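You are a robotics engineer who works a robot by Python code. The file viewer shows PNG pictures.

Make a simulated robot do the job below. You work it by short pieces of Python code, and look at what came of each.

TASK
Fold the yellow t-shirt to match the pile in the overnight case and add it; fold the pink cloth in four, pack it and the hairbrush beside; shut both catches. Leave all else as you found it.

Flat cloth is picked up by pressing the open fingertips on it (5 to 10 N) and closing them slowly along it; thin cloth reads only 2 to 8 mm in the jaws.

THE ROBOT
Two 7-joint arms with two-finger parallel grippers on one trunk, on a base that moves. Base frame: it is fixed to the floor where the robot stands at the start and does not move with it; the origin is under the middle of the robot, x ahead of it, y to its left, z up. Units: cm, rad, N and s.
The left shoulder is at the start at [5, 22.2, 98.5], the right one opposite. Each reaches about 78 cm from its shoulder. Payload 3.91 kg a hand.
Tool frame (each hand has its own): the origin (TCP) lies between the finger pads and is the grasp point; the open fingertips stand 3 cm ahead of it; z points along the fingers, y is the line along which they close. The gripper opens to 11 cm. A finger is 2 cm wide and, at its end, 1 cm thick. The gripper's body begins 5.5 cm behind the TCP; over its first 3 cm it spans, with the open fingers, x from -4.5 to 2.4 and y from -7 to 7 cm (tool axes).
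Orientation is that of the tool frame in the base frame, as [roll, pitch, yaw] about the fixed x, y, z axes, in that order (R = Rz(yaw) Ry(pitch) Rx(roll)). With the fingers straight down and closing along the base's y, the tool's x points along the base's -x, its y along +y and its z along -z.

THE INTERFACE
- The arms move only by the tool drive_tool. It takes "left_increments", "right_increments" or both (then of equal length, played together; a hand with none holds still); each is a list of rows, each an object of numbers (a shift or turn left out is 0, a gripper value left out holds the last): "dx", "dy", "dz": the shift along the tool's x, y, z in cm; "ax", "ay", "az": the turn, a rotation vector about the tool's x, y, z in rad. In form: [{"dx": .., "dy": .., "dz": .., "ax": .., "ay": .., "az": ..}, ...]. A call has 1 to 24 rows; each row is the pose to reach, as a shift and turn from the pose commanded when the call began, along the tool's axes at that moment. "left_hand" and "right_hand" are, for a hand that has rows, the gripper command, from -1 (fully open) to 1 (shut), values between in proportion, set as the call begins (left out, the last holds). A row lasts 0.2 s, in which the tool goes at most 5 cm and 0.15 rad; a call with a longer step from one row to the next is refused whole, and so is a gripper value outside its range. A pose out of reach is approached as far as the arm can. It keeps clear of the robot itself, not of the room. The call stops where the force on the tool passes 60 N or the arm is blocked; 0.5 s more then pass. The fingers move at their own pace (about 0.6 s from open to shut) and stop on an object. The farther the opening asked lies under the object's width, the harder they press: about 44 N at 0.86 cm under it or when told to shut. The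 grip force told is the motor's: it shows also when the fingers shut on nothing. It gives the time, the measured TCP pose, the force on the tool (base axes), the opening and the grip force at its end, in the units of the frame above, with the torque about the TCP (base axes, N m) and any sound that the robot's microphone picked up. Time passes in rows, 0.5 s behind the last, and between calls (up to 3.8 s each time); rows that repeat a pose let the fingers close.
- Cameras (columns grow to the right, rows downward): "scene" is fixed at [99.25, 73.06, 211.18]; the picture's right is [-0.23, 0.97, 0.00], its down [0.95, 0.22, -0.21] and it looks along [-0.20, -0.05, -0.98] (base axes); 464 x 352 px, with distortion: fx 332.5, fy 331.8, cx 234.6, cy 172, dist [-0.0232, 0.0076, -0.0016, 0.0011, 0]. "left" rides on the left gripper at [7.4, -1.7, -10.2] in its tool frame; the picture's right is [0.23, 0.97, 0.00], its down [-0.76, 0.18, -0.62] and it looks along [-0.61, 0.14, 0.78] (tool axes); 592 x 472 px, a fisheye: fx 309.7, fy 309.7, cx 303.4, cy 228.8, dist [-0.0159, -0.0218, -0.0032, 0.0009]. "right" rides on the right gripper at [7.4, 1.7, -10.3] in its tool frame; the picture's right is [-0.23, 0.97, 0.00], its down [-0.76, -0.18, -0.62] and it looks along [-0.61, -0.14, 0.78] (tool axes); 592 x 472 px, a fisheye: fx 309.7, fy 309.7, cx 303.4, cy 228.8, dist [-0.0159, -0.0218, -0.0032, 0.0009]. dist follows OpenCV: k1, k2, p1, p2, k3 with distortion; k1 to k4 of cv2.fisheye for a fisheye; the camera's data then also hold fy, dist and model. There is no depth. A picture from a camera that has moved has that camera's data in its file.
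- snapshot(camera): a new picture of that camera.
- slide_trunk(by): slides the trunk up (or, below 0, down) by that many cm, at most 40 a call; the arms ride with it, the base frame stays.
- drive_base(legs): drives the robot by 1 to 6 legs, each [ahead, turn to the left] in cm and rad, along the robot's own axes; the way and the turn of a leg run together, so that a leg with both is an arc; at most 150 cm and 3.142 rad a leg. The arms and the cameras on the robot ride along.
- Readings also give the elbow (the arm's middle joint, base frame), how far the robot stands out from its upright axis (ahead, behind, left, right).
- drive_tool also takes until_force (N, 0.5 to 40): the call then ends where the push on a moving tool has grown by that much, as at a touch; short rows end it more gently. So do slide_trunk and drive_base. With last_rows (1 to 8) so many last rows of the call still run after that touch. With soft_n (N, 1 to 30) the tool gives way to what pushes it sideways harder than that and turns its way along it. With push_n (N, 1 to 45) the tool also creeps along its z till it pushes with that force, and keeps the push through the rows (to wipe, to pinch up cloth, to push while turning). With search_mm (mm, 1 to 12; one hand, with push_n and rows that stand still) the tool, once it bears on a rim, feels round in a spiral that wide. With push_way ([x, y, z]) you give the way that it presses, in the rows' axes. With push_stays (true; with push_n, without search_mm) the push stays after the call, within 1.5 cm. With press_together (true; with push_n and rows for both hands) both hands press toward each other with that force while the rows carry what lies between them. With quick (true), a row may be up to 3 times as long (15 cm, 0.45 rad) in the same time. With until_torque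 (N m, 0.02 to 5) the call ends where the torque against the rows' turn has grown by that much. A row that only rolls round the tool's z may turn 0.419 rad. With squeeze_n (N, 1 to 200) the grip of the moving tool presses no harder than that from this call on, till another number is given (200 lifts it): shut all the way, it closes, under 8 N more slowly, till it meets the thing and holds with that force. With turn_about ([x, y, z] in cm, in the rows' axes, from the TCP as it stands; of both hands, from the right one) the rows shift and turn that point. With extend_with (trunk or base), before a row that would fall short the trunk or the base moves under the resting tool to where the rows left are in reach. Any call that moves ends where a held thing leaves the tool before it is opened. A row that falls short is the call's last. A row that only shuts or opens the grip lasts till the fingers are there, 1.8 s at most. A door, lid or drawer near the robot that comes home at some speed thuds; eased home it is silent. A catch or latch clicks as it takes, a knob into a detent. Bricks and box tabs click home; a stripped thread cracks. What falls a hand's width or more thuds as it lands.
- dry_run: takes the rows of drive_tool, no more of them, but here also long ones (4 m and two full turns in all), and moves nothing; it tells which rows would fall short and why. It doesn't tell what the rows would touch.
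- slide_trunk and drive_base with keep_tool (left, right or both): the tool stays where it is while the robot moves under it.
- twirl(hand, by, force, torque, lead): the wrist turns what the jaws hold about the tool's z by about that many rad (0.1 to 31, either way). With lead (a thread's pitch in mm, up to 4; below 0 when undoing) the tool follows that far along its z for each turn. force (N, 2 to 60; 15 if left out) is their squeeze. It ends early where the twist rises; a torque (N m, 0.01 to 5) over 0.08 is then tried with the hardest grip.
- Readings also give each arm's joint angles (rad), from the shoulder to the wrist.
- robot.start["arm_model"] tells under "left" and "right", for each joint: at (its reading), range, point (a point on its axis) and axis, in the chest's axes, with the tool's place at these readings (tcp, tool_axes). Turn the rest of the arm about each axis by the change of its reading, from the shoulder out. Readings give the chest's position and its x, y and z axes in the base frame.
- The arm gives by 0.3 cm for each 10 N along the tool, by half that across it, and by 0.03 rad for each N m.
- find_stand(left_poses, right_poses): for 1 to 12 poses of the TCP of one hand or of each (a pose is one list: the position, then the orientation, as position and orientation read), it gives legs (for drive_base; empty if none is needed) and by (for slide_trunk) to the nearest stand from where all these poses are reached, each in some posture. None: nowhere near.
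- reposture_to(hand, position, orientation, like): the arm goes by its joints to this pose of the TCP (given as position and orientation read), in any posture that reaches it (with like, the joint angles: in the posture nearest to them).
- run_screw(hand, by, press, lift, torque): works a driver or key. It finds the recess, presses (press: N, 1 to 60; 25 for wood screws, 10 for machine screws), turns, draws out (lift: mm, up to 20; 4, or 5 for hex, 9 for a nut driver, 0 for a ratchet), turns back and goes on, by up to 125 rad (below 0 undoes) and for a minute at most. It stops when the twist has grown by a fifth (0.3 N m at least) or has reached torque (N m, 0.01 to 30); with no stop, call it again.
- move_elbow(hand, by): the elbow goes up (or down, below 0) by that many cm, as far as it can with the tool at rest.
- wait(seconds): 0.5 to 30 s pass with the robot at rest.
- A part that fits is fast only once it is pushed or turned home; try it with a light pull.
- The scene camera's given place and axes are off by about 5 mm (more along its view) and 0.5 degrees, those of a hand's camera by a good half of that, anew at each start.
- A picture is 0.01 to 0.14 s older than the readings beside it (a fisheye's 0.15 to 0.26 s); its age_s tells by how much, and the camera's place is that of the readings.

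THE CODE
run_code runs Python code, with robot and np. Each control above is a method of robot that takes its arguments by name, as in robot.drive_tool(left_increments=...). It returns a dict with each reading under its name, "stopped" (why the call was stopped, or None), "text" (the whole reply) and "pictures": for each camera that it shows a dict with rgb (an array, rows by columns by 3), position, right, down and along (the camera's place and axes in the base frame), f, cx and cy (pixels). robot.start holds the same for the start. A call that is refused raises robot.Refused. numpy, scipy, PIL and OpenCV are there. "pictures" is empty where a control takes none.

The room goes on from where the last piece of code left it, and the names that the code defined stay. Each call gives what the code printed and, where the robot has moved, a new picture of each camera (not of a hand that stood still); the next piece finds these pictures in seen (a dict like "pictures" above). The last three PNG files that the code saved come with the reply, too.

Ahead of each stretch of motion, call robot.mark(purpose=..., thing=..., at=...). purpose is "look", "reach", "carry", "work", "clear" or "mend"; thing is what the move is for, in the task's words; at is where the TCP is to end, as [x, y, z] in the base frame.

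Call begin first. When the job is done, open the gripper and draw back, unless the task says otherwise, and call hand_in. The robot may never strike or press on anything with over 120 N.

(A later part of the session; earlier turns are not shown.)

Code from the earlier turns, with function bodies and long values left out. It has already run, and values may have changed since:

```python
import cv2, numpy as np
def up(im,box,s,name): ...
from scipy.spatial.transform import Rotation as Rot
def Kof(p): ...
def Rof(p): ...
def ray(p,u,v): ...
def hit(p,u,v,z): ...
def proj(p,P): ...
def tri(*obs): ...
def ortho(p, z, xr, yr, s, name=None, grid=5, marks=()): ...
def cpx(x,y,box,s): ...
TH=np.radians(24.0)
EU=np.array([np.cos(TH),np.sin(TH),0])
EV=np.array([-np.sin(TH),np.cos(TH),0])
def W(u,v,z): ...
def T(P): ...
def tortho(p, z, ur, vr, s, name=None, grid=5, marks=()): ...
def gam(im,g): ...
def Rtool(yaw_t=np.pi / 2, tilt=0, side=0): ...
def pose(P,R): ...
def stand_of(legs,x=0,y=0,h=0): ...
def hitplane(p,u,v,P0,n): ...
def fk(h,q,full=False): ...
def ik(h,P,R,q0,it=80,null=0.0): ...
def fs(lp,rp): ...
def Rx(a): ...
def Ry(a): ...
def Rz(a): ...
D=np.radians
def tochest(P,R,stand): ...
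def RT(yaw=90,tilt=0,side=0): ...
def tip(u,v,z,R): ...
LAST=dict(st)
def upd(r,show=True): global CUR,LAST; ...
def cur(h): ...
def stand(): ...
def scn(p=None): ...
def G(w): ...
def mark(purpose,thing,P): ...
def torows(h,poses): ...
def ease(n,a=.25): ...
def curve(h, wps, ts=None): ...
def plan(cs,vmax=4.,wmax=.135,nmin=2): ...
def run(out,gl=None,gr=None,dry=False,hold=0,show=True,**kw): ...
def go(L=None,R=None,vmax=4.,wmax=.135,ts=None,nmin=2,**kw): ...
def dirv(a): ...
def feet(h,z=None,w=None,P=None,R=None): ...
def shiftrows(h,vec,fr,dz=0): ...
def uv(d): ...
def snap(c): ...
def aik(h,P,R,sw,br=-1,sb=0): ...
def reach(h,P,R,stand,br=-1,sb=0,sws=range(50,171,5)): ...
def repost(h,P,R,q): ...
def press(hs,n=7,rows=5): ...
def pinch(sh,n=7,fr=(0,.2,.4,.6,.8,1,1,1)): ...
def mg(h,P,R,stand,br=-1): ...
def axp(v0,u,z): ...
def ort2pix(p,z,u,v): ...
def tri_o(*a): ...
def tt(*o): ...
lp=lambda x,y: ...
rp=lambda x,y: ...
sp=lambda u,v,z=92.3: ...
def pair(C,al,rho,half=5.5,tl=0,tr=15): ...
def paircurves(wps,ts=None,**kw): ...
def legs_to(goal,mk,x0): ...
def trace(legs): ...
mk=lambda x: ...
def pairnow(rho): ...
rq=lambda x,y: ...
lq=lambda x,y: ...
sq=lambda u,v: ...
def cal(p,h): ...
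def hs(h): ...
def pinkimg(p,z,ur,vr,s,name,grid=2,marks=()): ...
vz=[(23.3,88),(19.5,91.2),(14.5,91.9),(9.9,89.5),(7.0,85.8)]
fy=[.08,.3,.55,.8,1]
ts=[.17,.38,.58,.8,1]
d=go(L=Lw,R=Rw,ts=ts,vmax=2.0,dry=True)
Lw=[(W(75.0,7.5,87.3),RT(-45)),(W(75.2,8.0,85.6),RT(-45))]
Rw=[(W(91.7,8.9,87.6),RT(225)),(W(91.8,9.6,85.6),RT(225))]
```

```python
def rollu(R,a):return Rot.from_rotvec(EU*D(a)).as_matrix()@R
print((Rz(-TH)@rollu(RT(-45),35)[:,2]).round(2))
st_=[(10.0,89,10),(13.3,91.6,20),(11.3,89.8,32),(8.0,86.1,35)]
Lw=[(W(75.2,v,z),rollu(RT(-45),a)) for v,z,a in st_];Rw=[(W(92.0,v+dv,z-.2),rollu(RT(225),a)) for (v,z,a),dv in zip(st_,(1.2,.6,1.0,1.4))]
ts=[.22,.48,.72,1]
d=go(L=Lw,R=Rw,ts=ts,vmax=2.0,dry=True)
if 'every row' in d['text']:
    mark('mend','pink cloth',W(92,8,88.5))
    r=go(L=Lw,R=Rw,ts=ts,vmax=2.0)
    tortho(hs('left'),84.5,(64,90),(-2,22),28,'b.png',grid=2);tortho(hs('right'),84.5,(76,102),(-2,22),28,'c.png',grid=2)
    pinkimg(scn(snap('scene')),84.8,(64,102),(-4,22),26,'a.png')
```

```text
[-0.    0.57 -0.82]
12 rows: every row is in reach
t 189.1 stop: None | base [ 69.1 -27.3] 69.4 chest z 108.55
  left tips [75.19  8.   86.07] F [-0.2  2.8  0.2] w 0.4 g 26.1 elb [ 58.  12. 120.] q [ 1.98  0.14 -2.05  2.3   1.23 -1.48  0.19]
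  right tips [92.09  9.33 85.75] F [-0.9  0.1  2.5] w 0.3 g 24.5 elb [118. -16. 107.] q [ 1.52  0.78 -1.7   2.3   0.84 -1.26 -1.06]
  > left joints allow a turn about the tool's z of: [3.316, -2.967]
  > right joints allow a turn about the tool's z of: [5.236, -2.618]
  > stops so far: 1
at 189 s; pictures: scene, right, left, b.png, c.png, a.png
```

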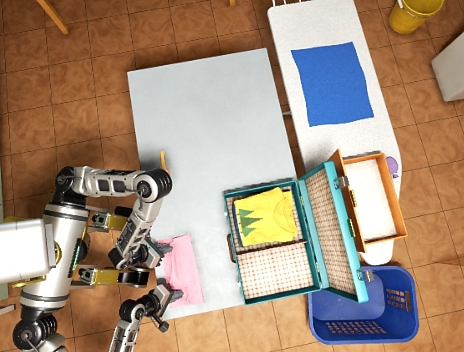

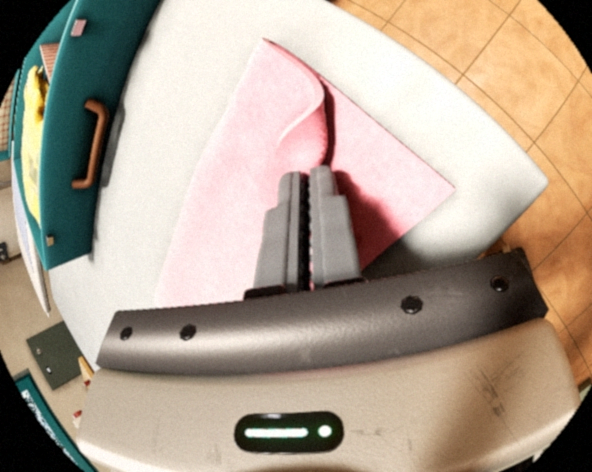

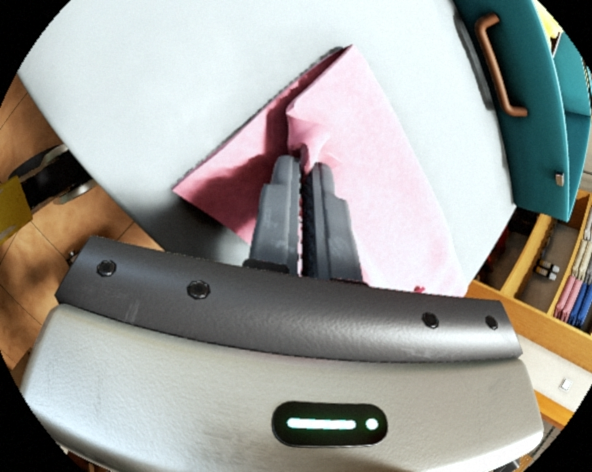

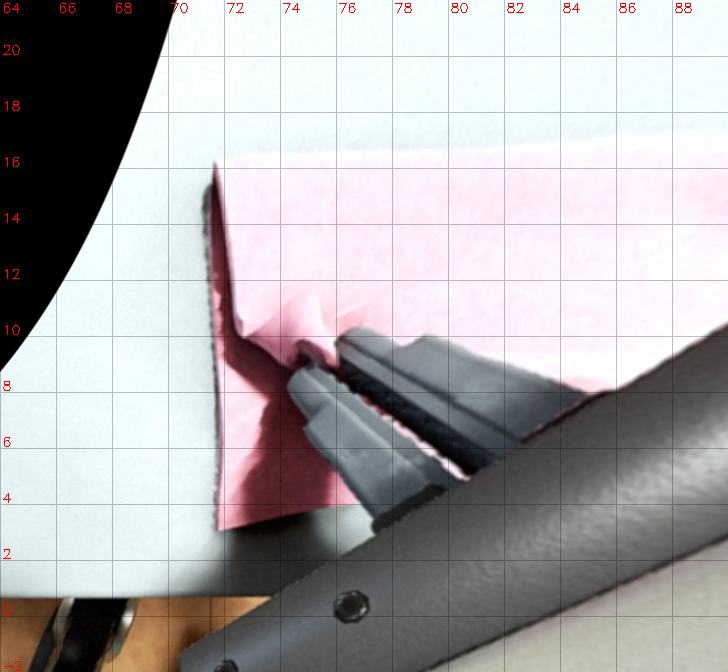

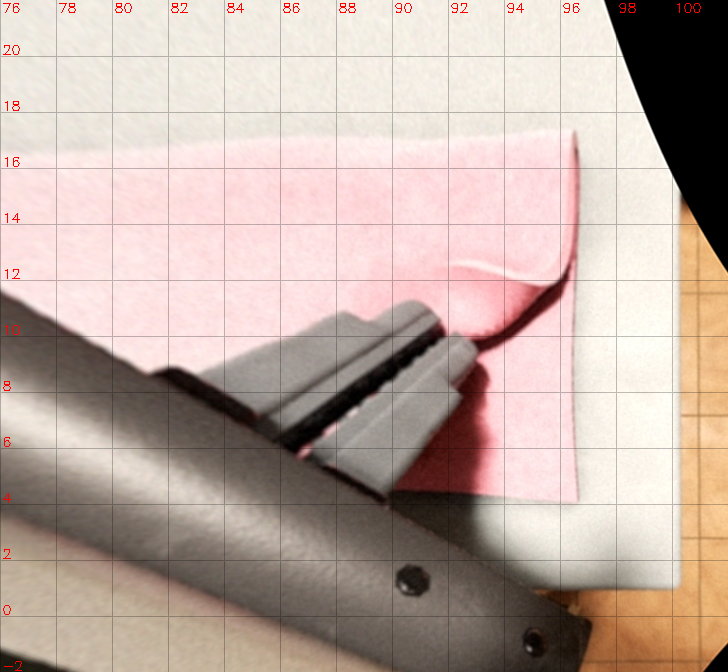

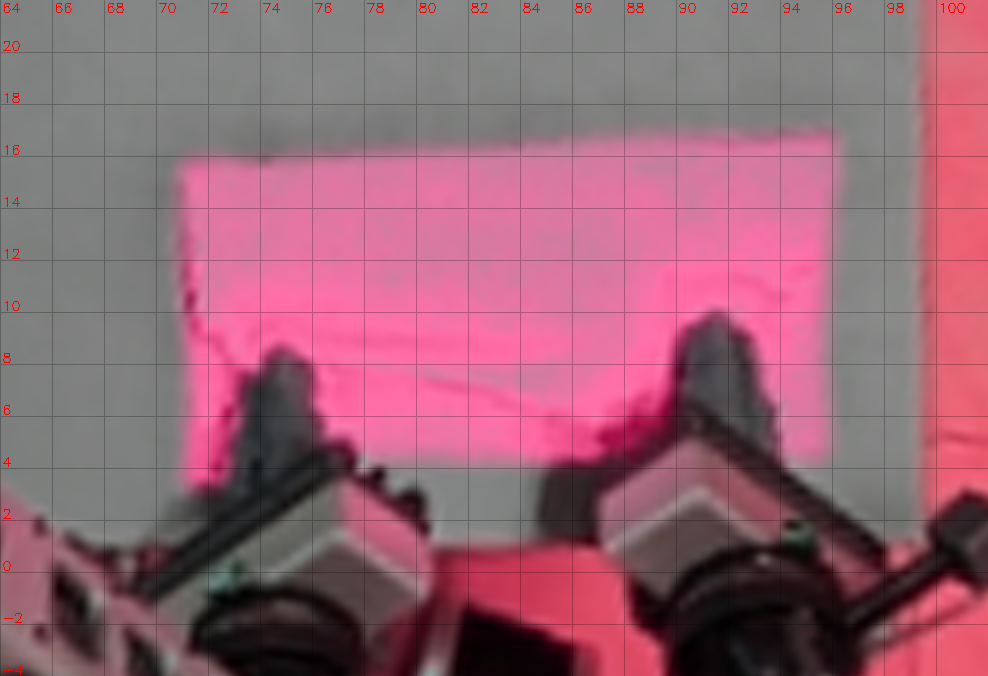

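```python
Lw=[(W(75.1,7.3,85.8),rollu(RT(-45),33))];Rw=[(W(92.1,8.6,85.7),rollu(RT(225),33))]
go(L=Lw,R=Rw,vmax=1,show=False)
mark('clear','pink cloth',W(95,6,94))
cs={'left':curve('left',[(W(71.6,3.6,85.35),rollu(RT(-45),8)),(W(70.7,2.9,86.8),rollu(RT(-45),2)),(W(73,7,91.5),RT(-50))],[.6,.75,1]),
    'right':curve('right',[(W(96.0,4.6,85.35),rollu(RT(225),12)),(W(96.9,3.8,86.8),rollu(RT(225),6)),(W(96,5,91.5),RT(215))],[.6,.75,1])}
o=plan(cs,vmax=1.8,nmin=14);o={h:[cur(h)]*3+p for h,p in o.items()}
d=run(o,dry=True)
if 'every row' in d['text']:
    r=run(o,gl=1.3,gr=1.3)
    tortho(hs('left'),84.6,(64,90),(-2,22),28,'b.png',grid=2);tortho(hs('right'),84.6,(76,102),(-2,22),28,'c.png',grid=2)
    pinkimg(scn(snap('scene')),84.8,(64,102),(-4,22),26,'a.png')
```

```text
20 rows: every row is in reach
t 194.5 stop: None | base [ 69.1 -27.3] 69.4 chest z 108.49
  left tips [73.01  7.02 91.58] F [-0.5 -1.5  1. ] w 1.3 g 0.1 elb [ 45.  13. 119.] q [ 1.99  0.56 -1.82  2.12  1.86 -1.38 -0.59]
  right tips [95.98  4.98 91.54] F [-0.1  0.   0.2] w 1.3 g 0.1 elb [117. -15. 113.] q [ 1.75  0.72 -1.61  1.97  1.72 -1.59 -1.3 ]
  > left joints allow a turn about the tool's z of: [2.443, -4.189]
  > right joints allow a turn about the tool's z of: [4.363, -1.571]
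  > stops so far: 1
at 195 s; pictures: scene, right, left, b.png, c.png, a.png
```

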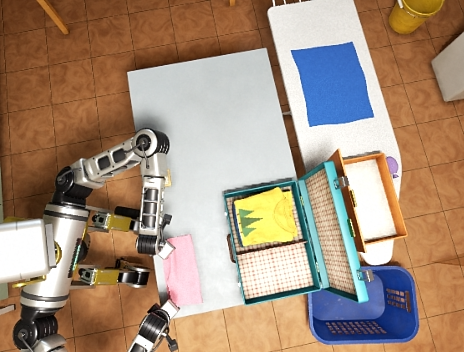

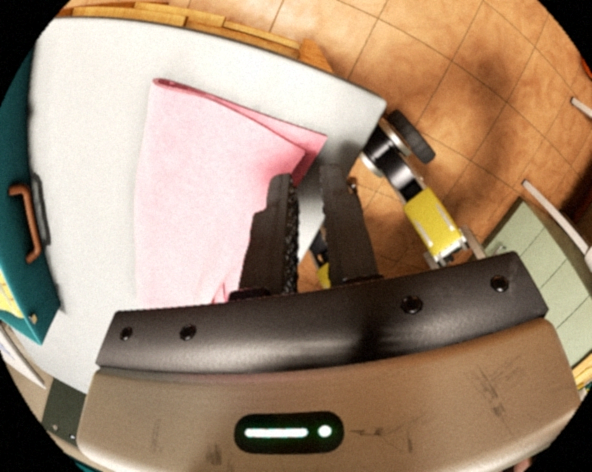

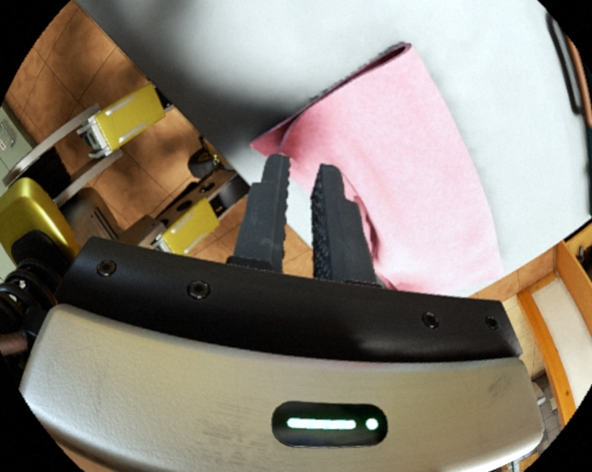

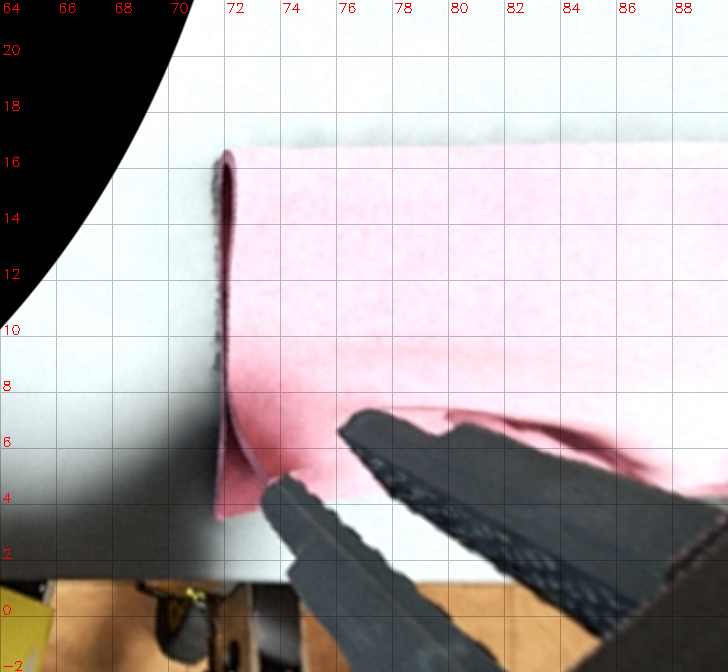

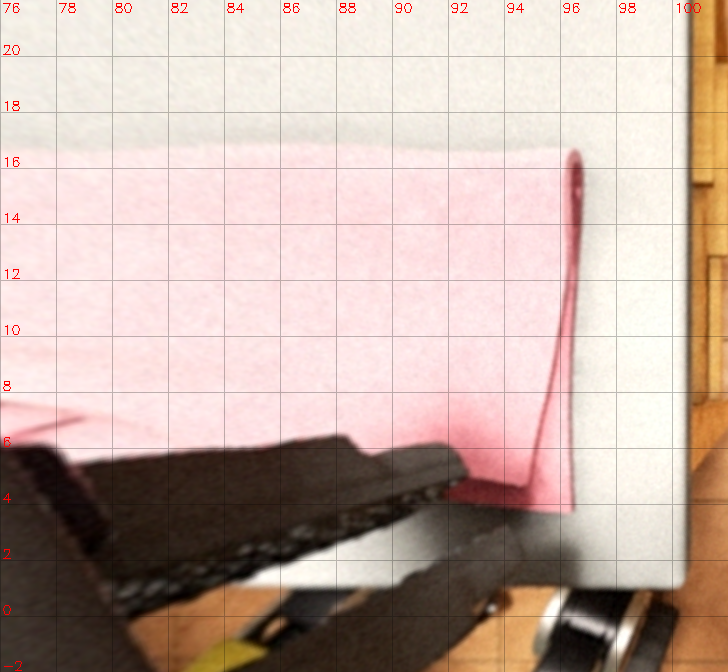

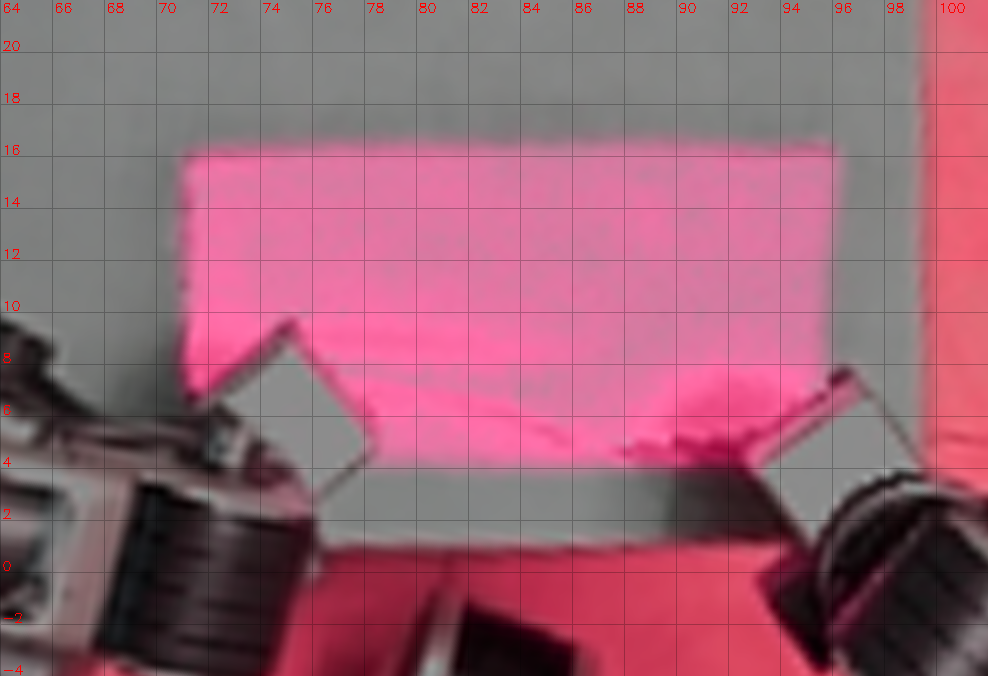

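```python
up(gam(seen['left']['rgb'],1.8),(230,90,450,310),5,'a.png');up(gam(seen['right']['rgb'],1.8),(130,110,350,330),5,'b.png')
up(gam(seen['scene']['rgb'],2.0),(150,228,215,315),11,'c.png')
```

```text
at 195 s; pictures: a.png, b.png, c.png
```

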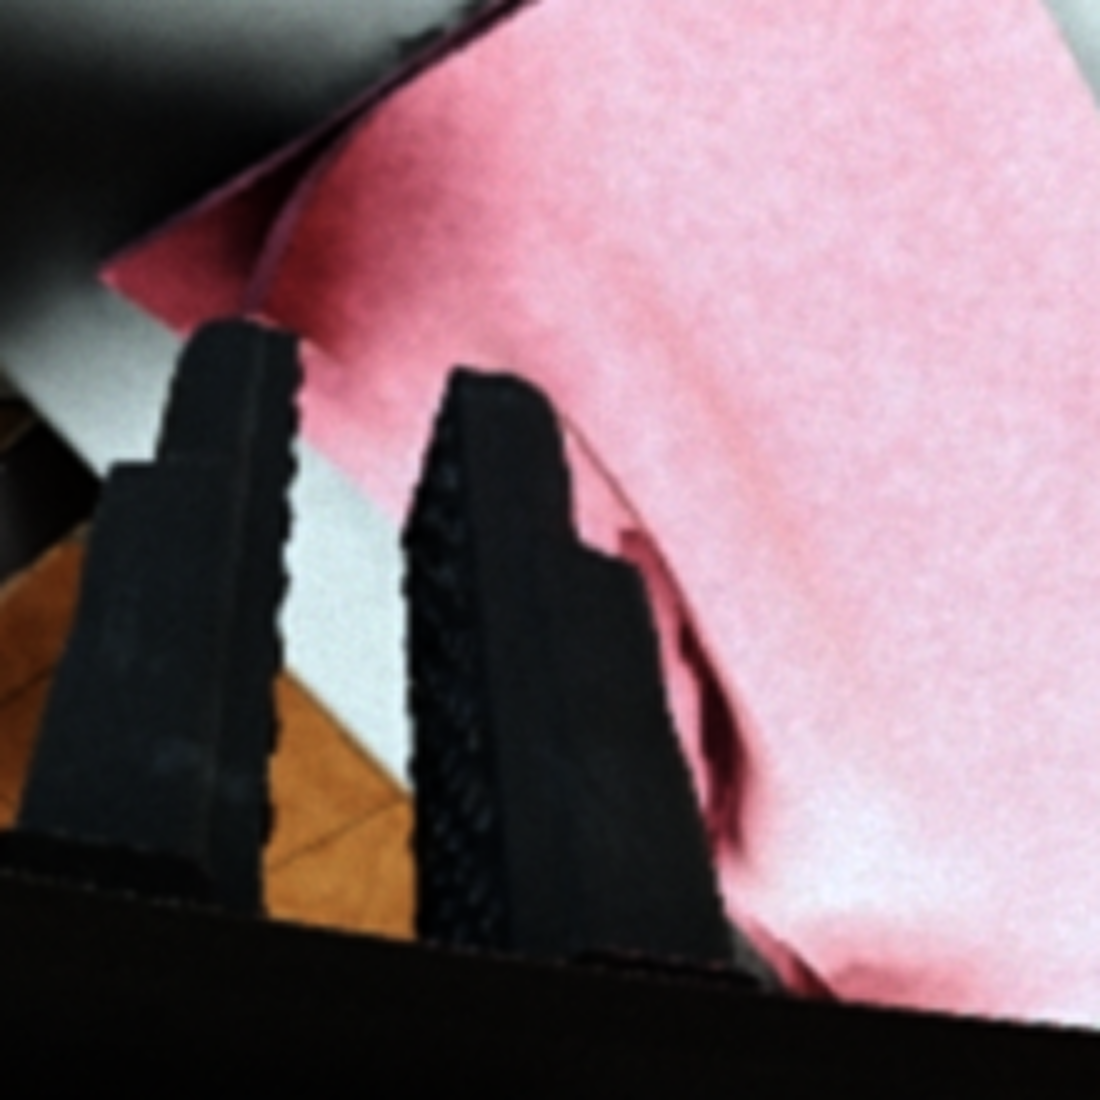

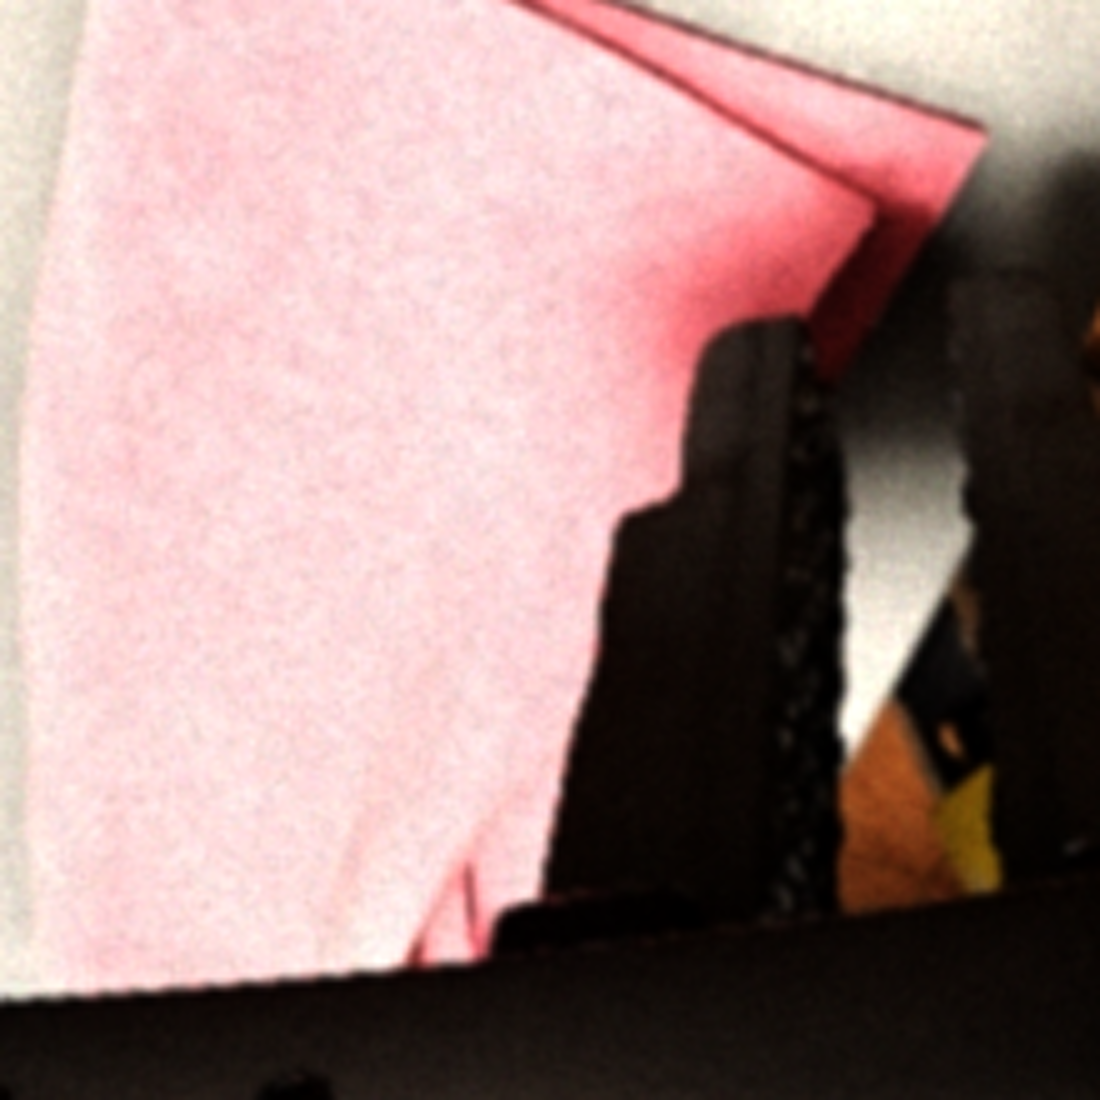

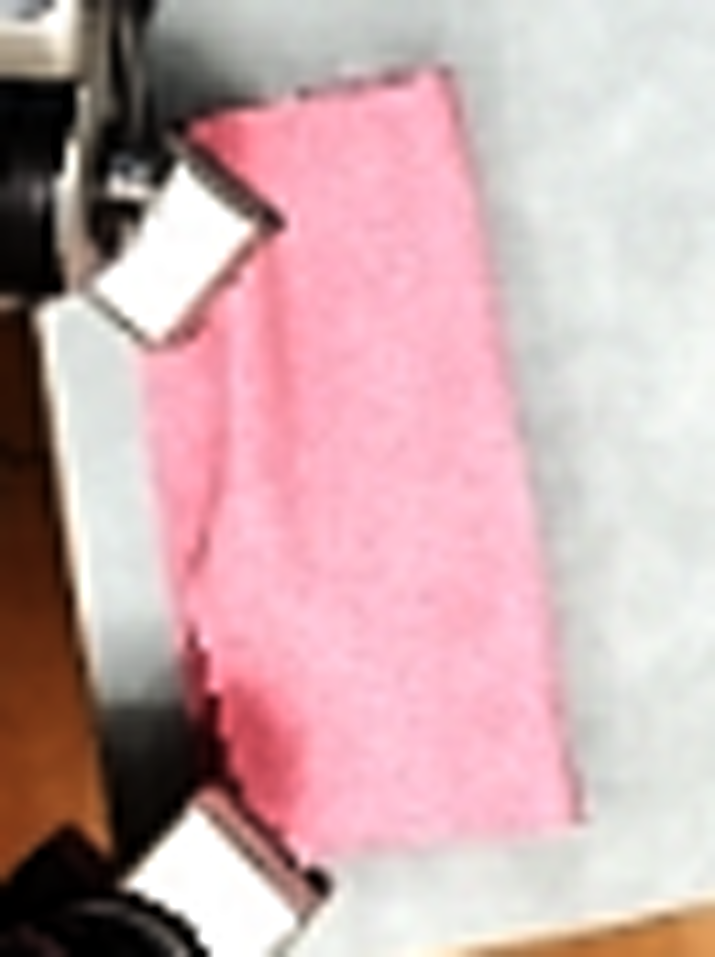

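```python
mark('mend','pink cloth',W(95.2,6,87.5))
go(L=[(W(74.9,6.3,84.7),RT(-55))],R=[(W(93.3,6.2,84.7),RT(205))],vmax=2.2,gl=0,gr=0,show=False)
fr=(0,0,0,.2,.4,.6,.8,1,1)
r=upd(robot.drive_tool(left_increments=shiftrows('left',uv([-2.1,-.4]),fr),right_increments=shiftrows('right',uv([1.9,-.4]),fr),push_n=5))
mark('reach','pink cloth',W(93,7,91))
r=go(L=[(W(73,6.3,88),RT(-58)),(W(77,12,92),RT(-70,5))],R=[(W(95.2,5.8,88),RT(200)),(W(95,6,91.5),RT(175,5))],ts=[.45,1],vmax=2.5)
tortho(hs('left'),84.6,(64,98),(-2,22),28,'b.png',grid=2);tortho(hs('right'),84.6,(68,102),(-2,22),28,'c.png',grid=2)
up(gam(snap('scene')['rgb'],2.0),(150,228,215,315),11,'a.png')
```

```text
t 198.2 stop: None | base [ 69.1 -27.3] 69.4 chest z 108.47
  left tips [73.07  5.97 84.68] F [3.9 1.  6.1] w 0.0 g 0.1 elb [ 47.  14. 116.] q [ 1.86  0.52 -1.94  2.17  1.66 -1.25 -0.58]
  right tips [94.93  5.86 84.65] F [-2.9  1.5  4.9] w 0.0 g 7.6 elb [116. -13. 109.] q [ 1.61  0.68 -1.68  1.95  1.57 -1.47 -1.1 ]
  > left joints allow a turn about the tool's z of: [2.443, -3.84]
  > right joints allow a turn about the tool's z of: [4.014, -1.745]
  > stops so far: 1
t 200.5 stop: None | base [ 69.1 -27.3] 69.4 chest z 108.5
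  left tips [76.77 11.96 91.77] F [-0.9 -0.6  1.2] w 0.0 g 0.0 elb [ 47.  14. 117.] q [ 1.89  0.5  -1.78  1.82  1.91 -1.42 -1.16]
  right tips [95.22  5.94 91.29] F [2.4 0.  1. ] w 0.0 g 8.1 elb [117. -15. 112.] q [ 1.7   0.73 -1.57  1.92  1.74 -1.56 -0.64]
  > left joints allow a turn about the tool's z of: [1.92, -4.712]
  > right joints allow a turn about the tool's z of: [3.665, -2.269]
  > stops so far: 1
at 200 s; pictures: scene, right, left, b.png, c.png, a.png
```

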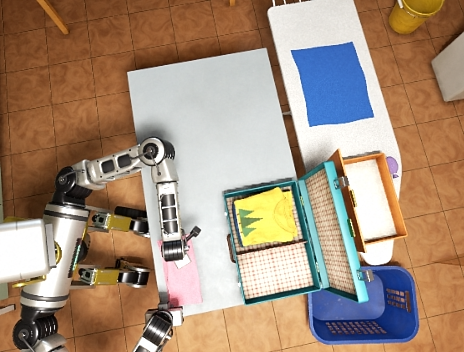

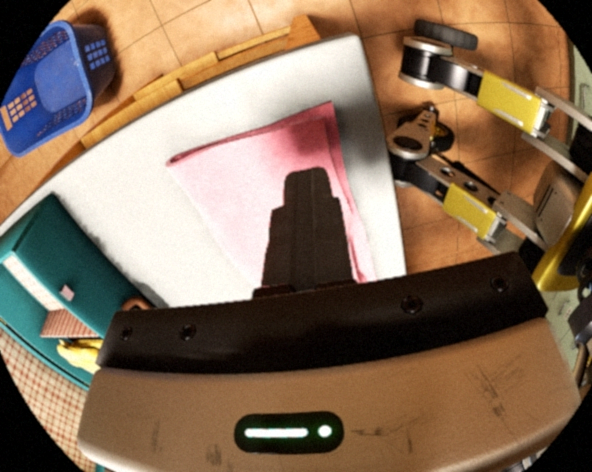

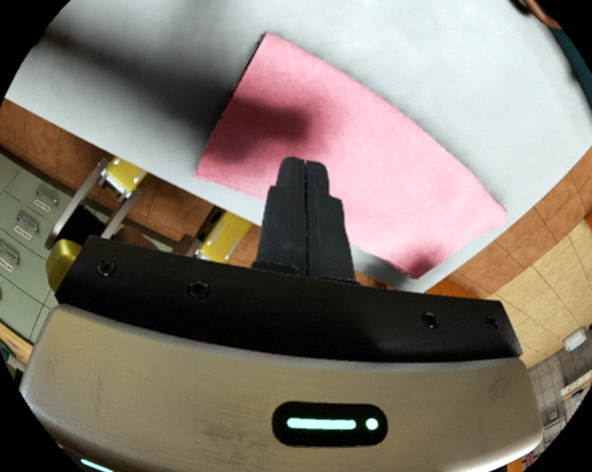

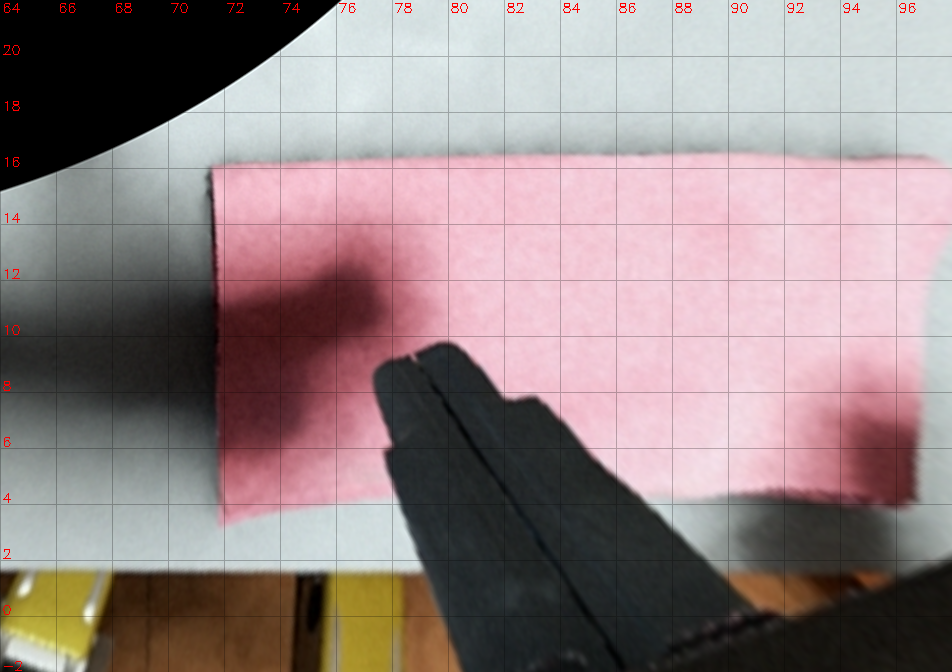

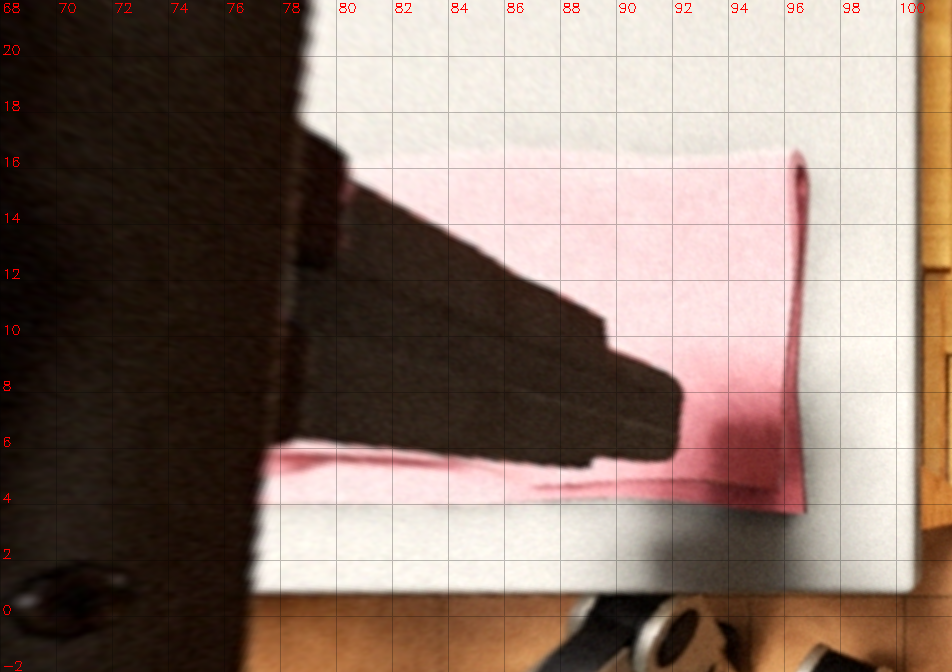

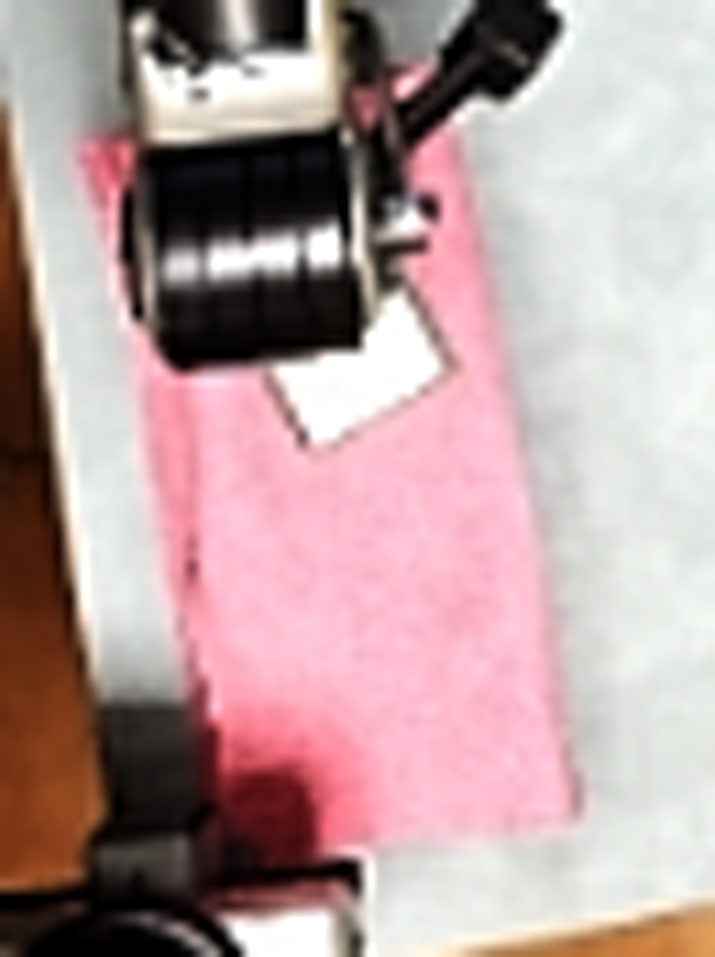

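```python
def rollv(R,a):return Rot.from_rotvec(-EV*D(a)).as_matrix()@R   # a>0: fingers point to +u
RLp=RT(-90,14);RRp=rollv(RT(90,14),-3.3)
qL=np.array([93.2,13.7]);qR=np.array([93.75,6.9])
Lw=[(W(88,15.5,90.5),RT(-85,12)),(W(*qL,87.0),RLp)];Rw=[(W(94.6,5.5,90),RT(115,12)),(W(*qR,87.0),RRp)]
d=go(L=Lw,R=Rw,ts=[.68,1],dry=True)
if 'every row' in d['text']:
    mark('reach','pink cloth',W(*qR,87.6))
    r=go(L=Lw,R=Rw,ts=[.68,1],gl=4.6,gr=4.8,vmax=3)
    tortho(hs('left'),84.8,(86,102),(2,20),45,'a.png',grid=1,marks=feet('left'));tortho(hs('right'),84.5,(86,102),(0,18),45,'b.png',grid=1,marks=feet('right'))
```

```text
15 rows: every row is in reach
t 204.0 stop: None | base [ 69.1 -27.3] 69.4 chest z 108.59
  left tips [93.18 13.69 87.03] F [-1.9  0.9  0.9] w 4.59 g 0.1 elb [ 66.  11. 110.] q [ 1.64 -0.13 -1.71  0.87  1.95 -1.56 -1.8 ]
  right tips [93.74  6.94 87.01] F [-0.8  1.2  1.7] w 4.79 g 0.0 elb [118. -16. 110.] q [ 1.66  0.78 -1.68  2.12  1.43 -1.31  1.01]
  > left joints allow a turn about the tool's z of: [1.222, -5.061]
  > right joints allow a turn about the tool's z of: [1.92, -4.014]
  > stops so far: 1
at 204 s; pictures: scene, right, left, a.png, b.png
```

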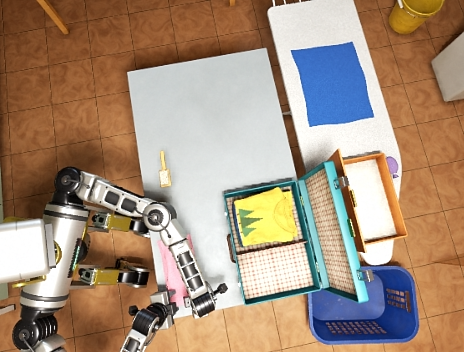

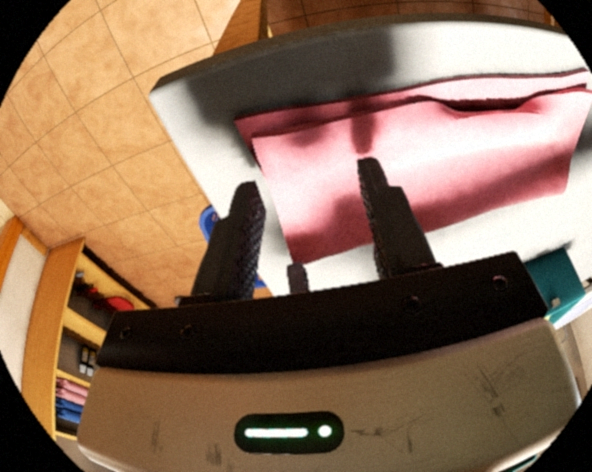

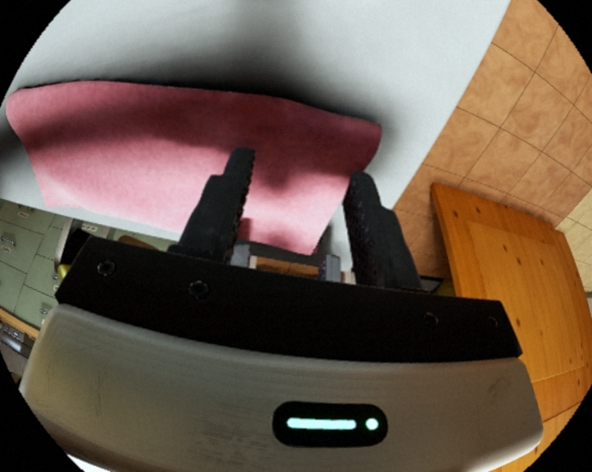

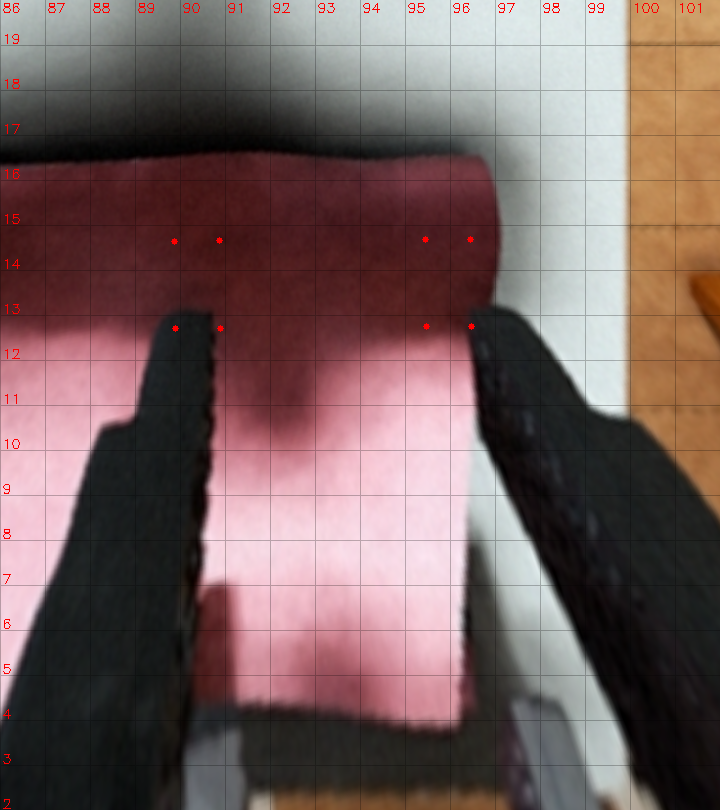

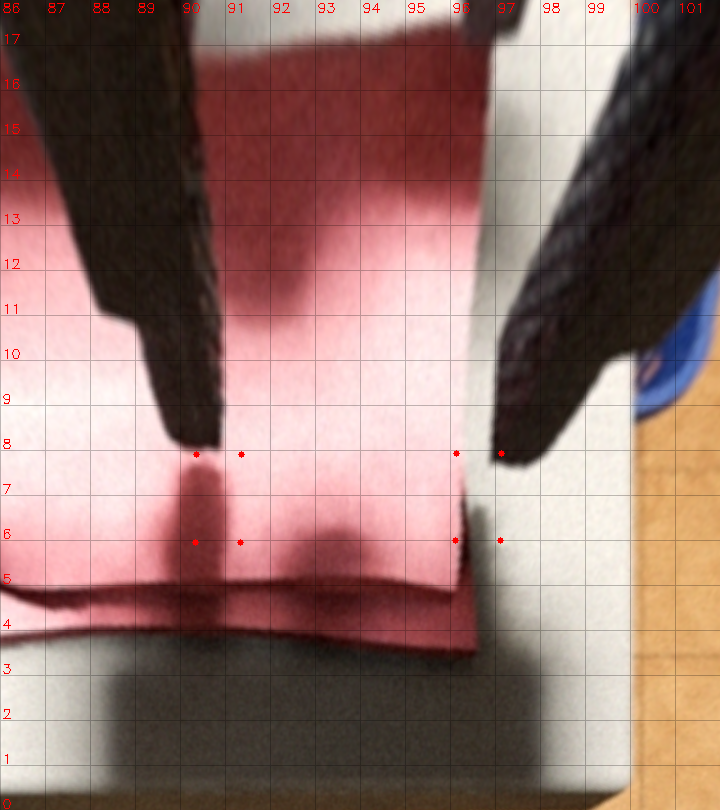

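```python
RLp=RT(-90,18);RRp=rollv(RT(90,6),-4.5)
qL=np.array([93.3,13.9]);qR=np.array([94.2,6.4])
Lw=[(W(*qL,85.0),RLp)];Rw=[(W(*qR,84.6),RRp)]
d=go(L=Lw,R=Rw,vmax=1.0,dry=True)
if 'every row' in d['text']:
    go(L=Lw,R=Rw,vmax=1.0,show=False)
    r=press(['left','right'],n=9,rows=5)
    if min(LAST['left_wrist_force'][2],LAST['right_wrist_force'][2])>5:
        mark('work','pink cloth',W(77.6,6.4,88.5))
        r=pinch({'left':uv([-1.3,0]),'right':uv([-1.5,0])},n=9,fr=(0,0,.1,.25,.4,.55,.7,.85,1,1,1,1))
```

```text
4 rows: every row is in reach
t 206.4 stop: None | base [ 69.1 -27.3] 69.4 chest z 108.6
  left tips [93.3  13.85 84.82] F [-2.3  1.3  8.7] w 4.58 g 0.0 elb [ 67.  10. 108.] q [ 1.56 -0.16 -1.7   0.75  1.96 -1.58 -1.89]
  right tips [94.13  6.35 84.51] F [ 1.4 -0.3  7.9] w 4.79 g 0.1 elb [117. -15. 109.] q [ 1.61  0.74 -1.7   2.01  1.52 -1.34  0.93]
  > left joints allow a turn about the tool's z of: [1.047, -5.061]
  > right joints allow a turn about the tool's z of: [2.094, -3.84]
  > stops so far: 1
t 211.2 stop: None | base [ 69.1 -27.3] 69.4 chest z 108.59
  left tips [92.18 13.72 84.82] F [ 0.9 -0.7  9.4] w 1.26 g 4.4 elb [ 65.  11. 108.] q [ 1.56 -0.09 -1.69  0.86  1.95 -1.56 -1.86]
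  right tips [92.78  6.46 84.51] F [3.7 1.2 9.9] w 1.6 g 5.1 elb [117. -14. 109.] q [ 1.61  0.7  -1.69  2.02  1.5  -1.35  0.97]
  > left joints allow a turn about the tool's z of: [1.047, -5.061]
  > right joints allow a turn about the tool's z of: [1.92, -3.84]
  > stops so far: 1
at 211 s; pictures: scene, right, left
```

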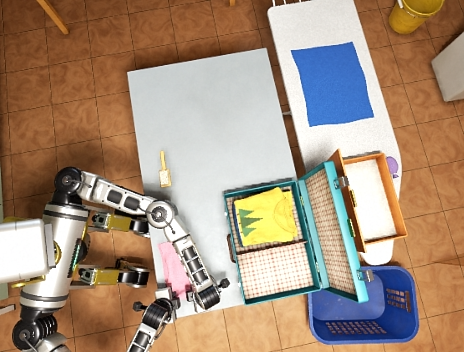

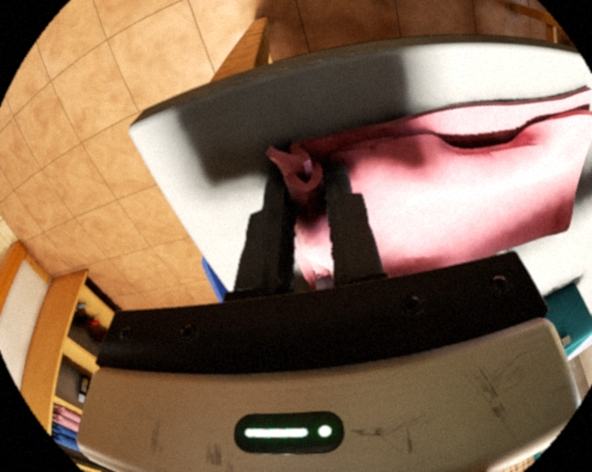

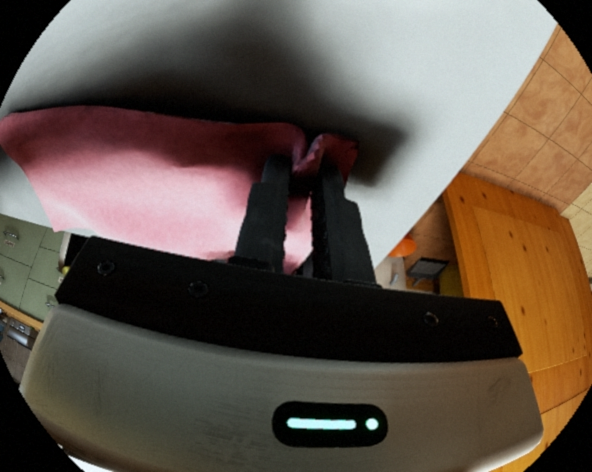

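```python
st_=[(.07,87.6,0),(.3,90.6,8),(.55,91.4,17),(.8,89.5,26),(1,86.5,30)]
Lw=[(W(92.2+(78.2-92.2)*f,13.7,z+.1),rollv(RT(-90,18),a)) for f,z,a in st_];Rw=[(W(92.75+(77.3-92.75)*f,6.4,z),rollv(RT(90,6),a-4.5*(1-f))) for f,z,a in st_]
ts=[.18,.38,.58,.8,1]
o=plan({'left':curve('left',Lw,ts),'right':curve('right',Rw,ts)},vmax=2.0);o={h:[cur(h)]*2+p for h,p in o.items()}
d=run(o,dry=True)
if 'every row' in d['text']:
    r=run(o,gl=0,gr=0,squeeze_n=30)
    tortho(hs('left'),84.8,(66,92),(0,22),30,'a.png',grid=2);tortho(hs('right'),84.6,(66,92),(0,22),30,'b.png',grid=2)
    pinkimg(scn(snap('scene')),85.2,(64,92),(-2,22),28,'c.png')
```

```text
20 rows: every row is in reach
t 215.7 stop: None | base [ 69.1 -27.3] 69.4 chest z 108.56
  left tips [78.1  13.66 86.41] F [-0.2 -3.7  1.3] w 0.6 g 26.4 elb [ 40.  13. 105.] q [ 1.42  0.77 -1.51  1.8   1.9  -1.14 -1.95]
  right tips [77.24  6.45 86.15] F [1.2 2.9 1.8] w 0.9 g 24.1 elb [ 94.  -1. 113.] q [ 1.75 -0.23 -1.82  1.64  1.57 -1.78  1.44]
  > left joints allow a turn about the tool's z of: [1.047, -5.585]
  > right joints allow a turn about the tool's z of: [1.571, -4.363]
  > stops so far: 1
at 216 s; pictures: scene, right, left, a.png, b.png, c.png
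```

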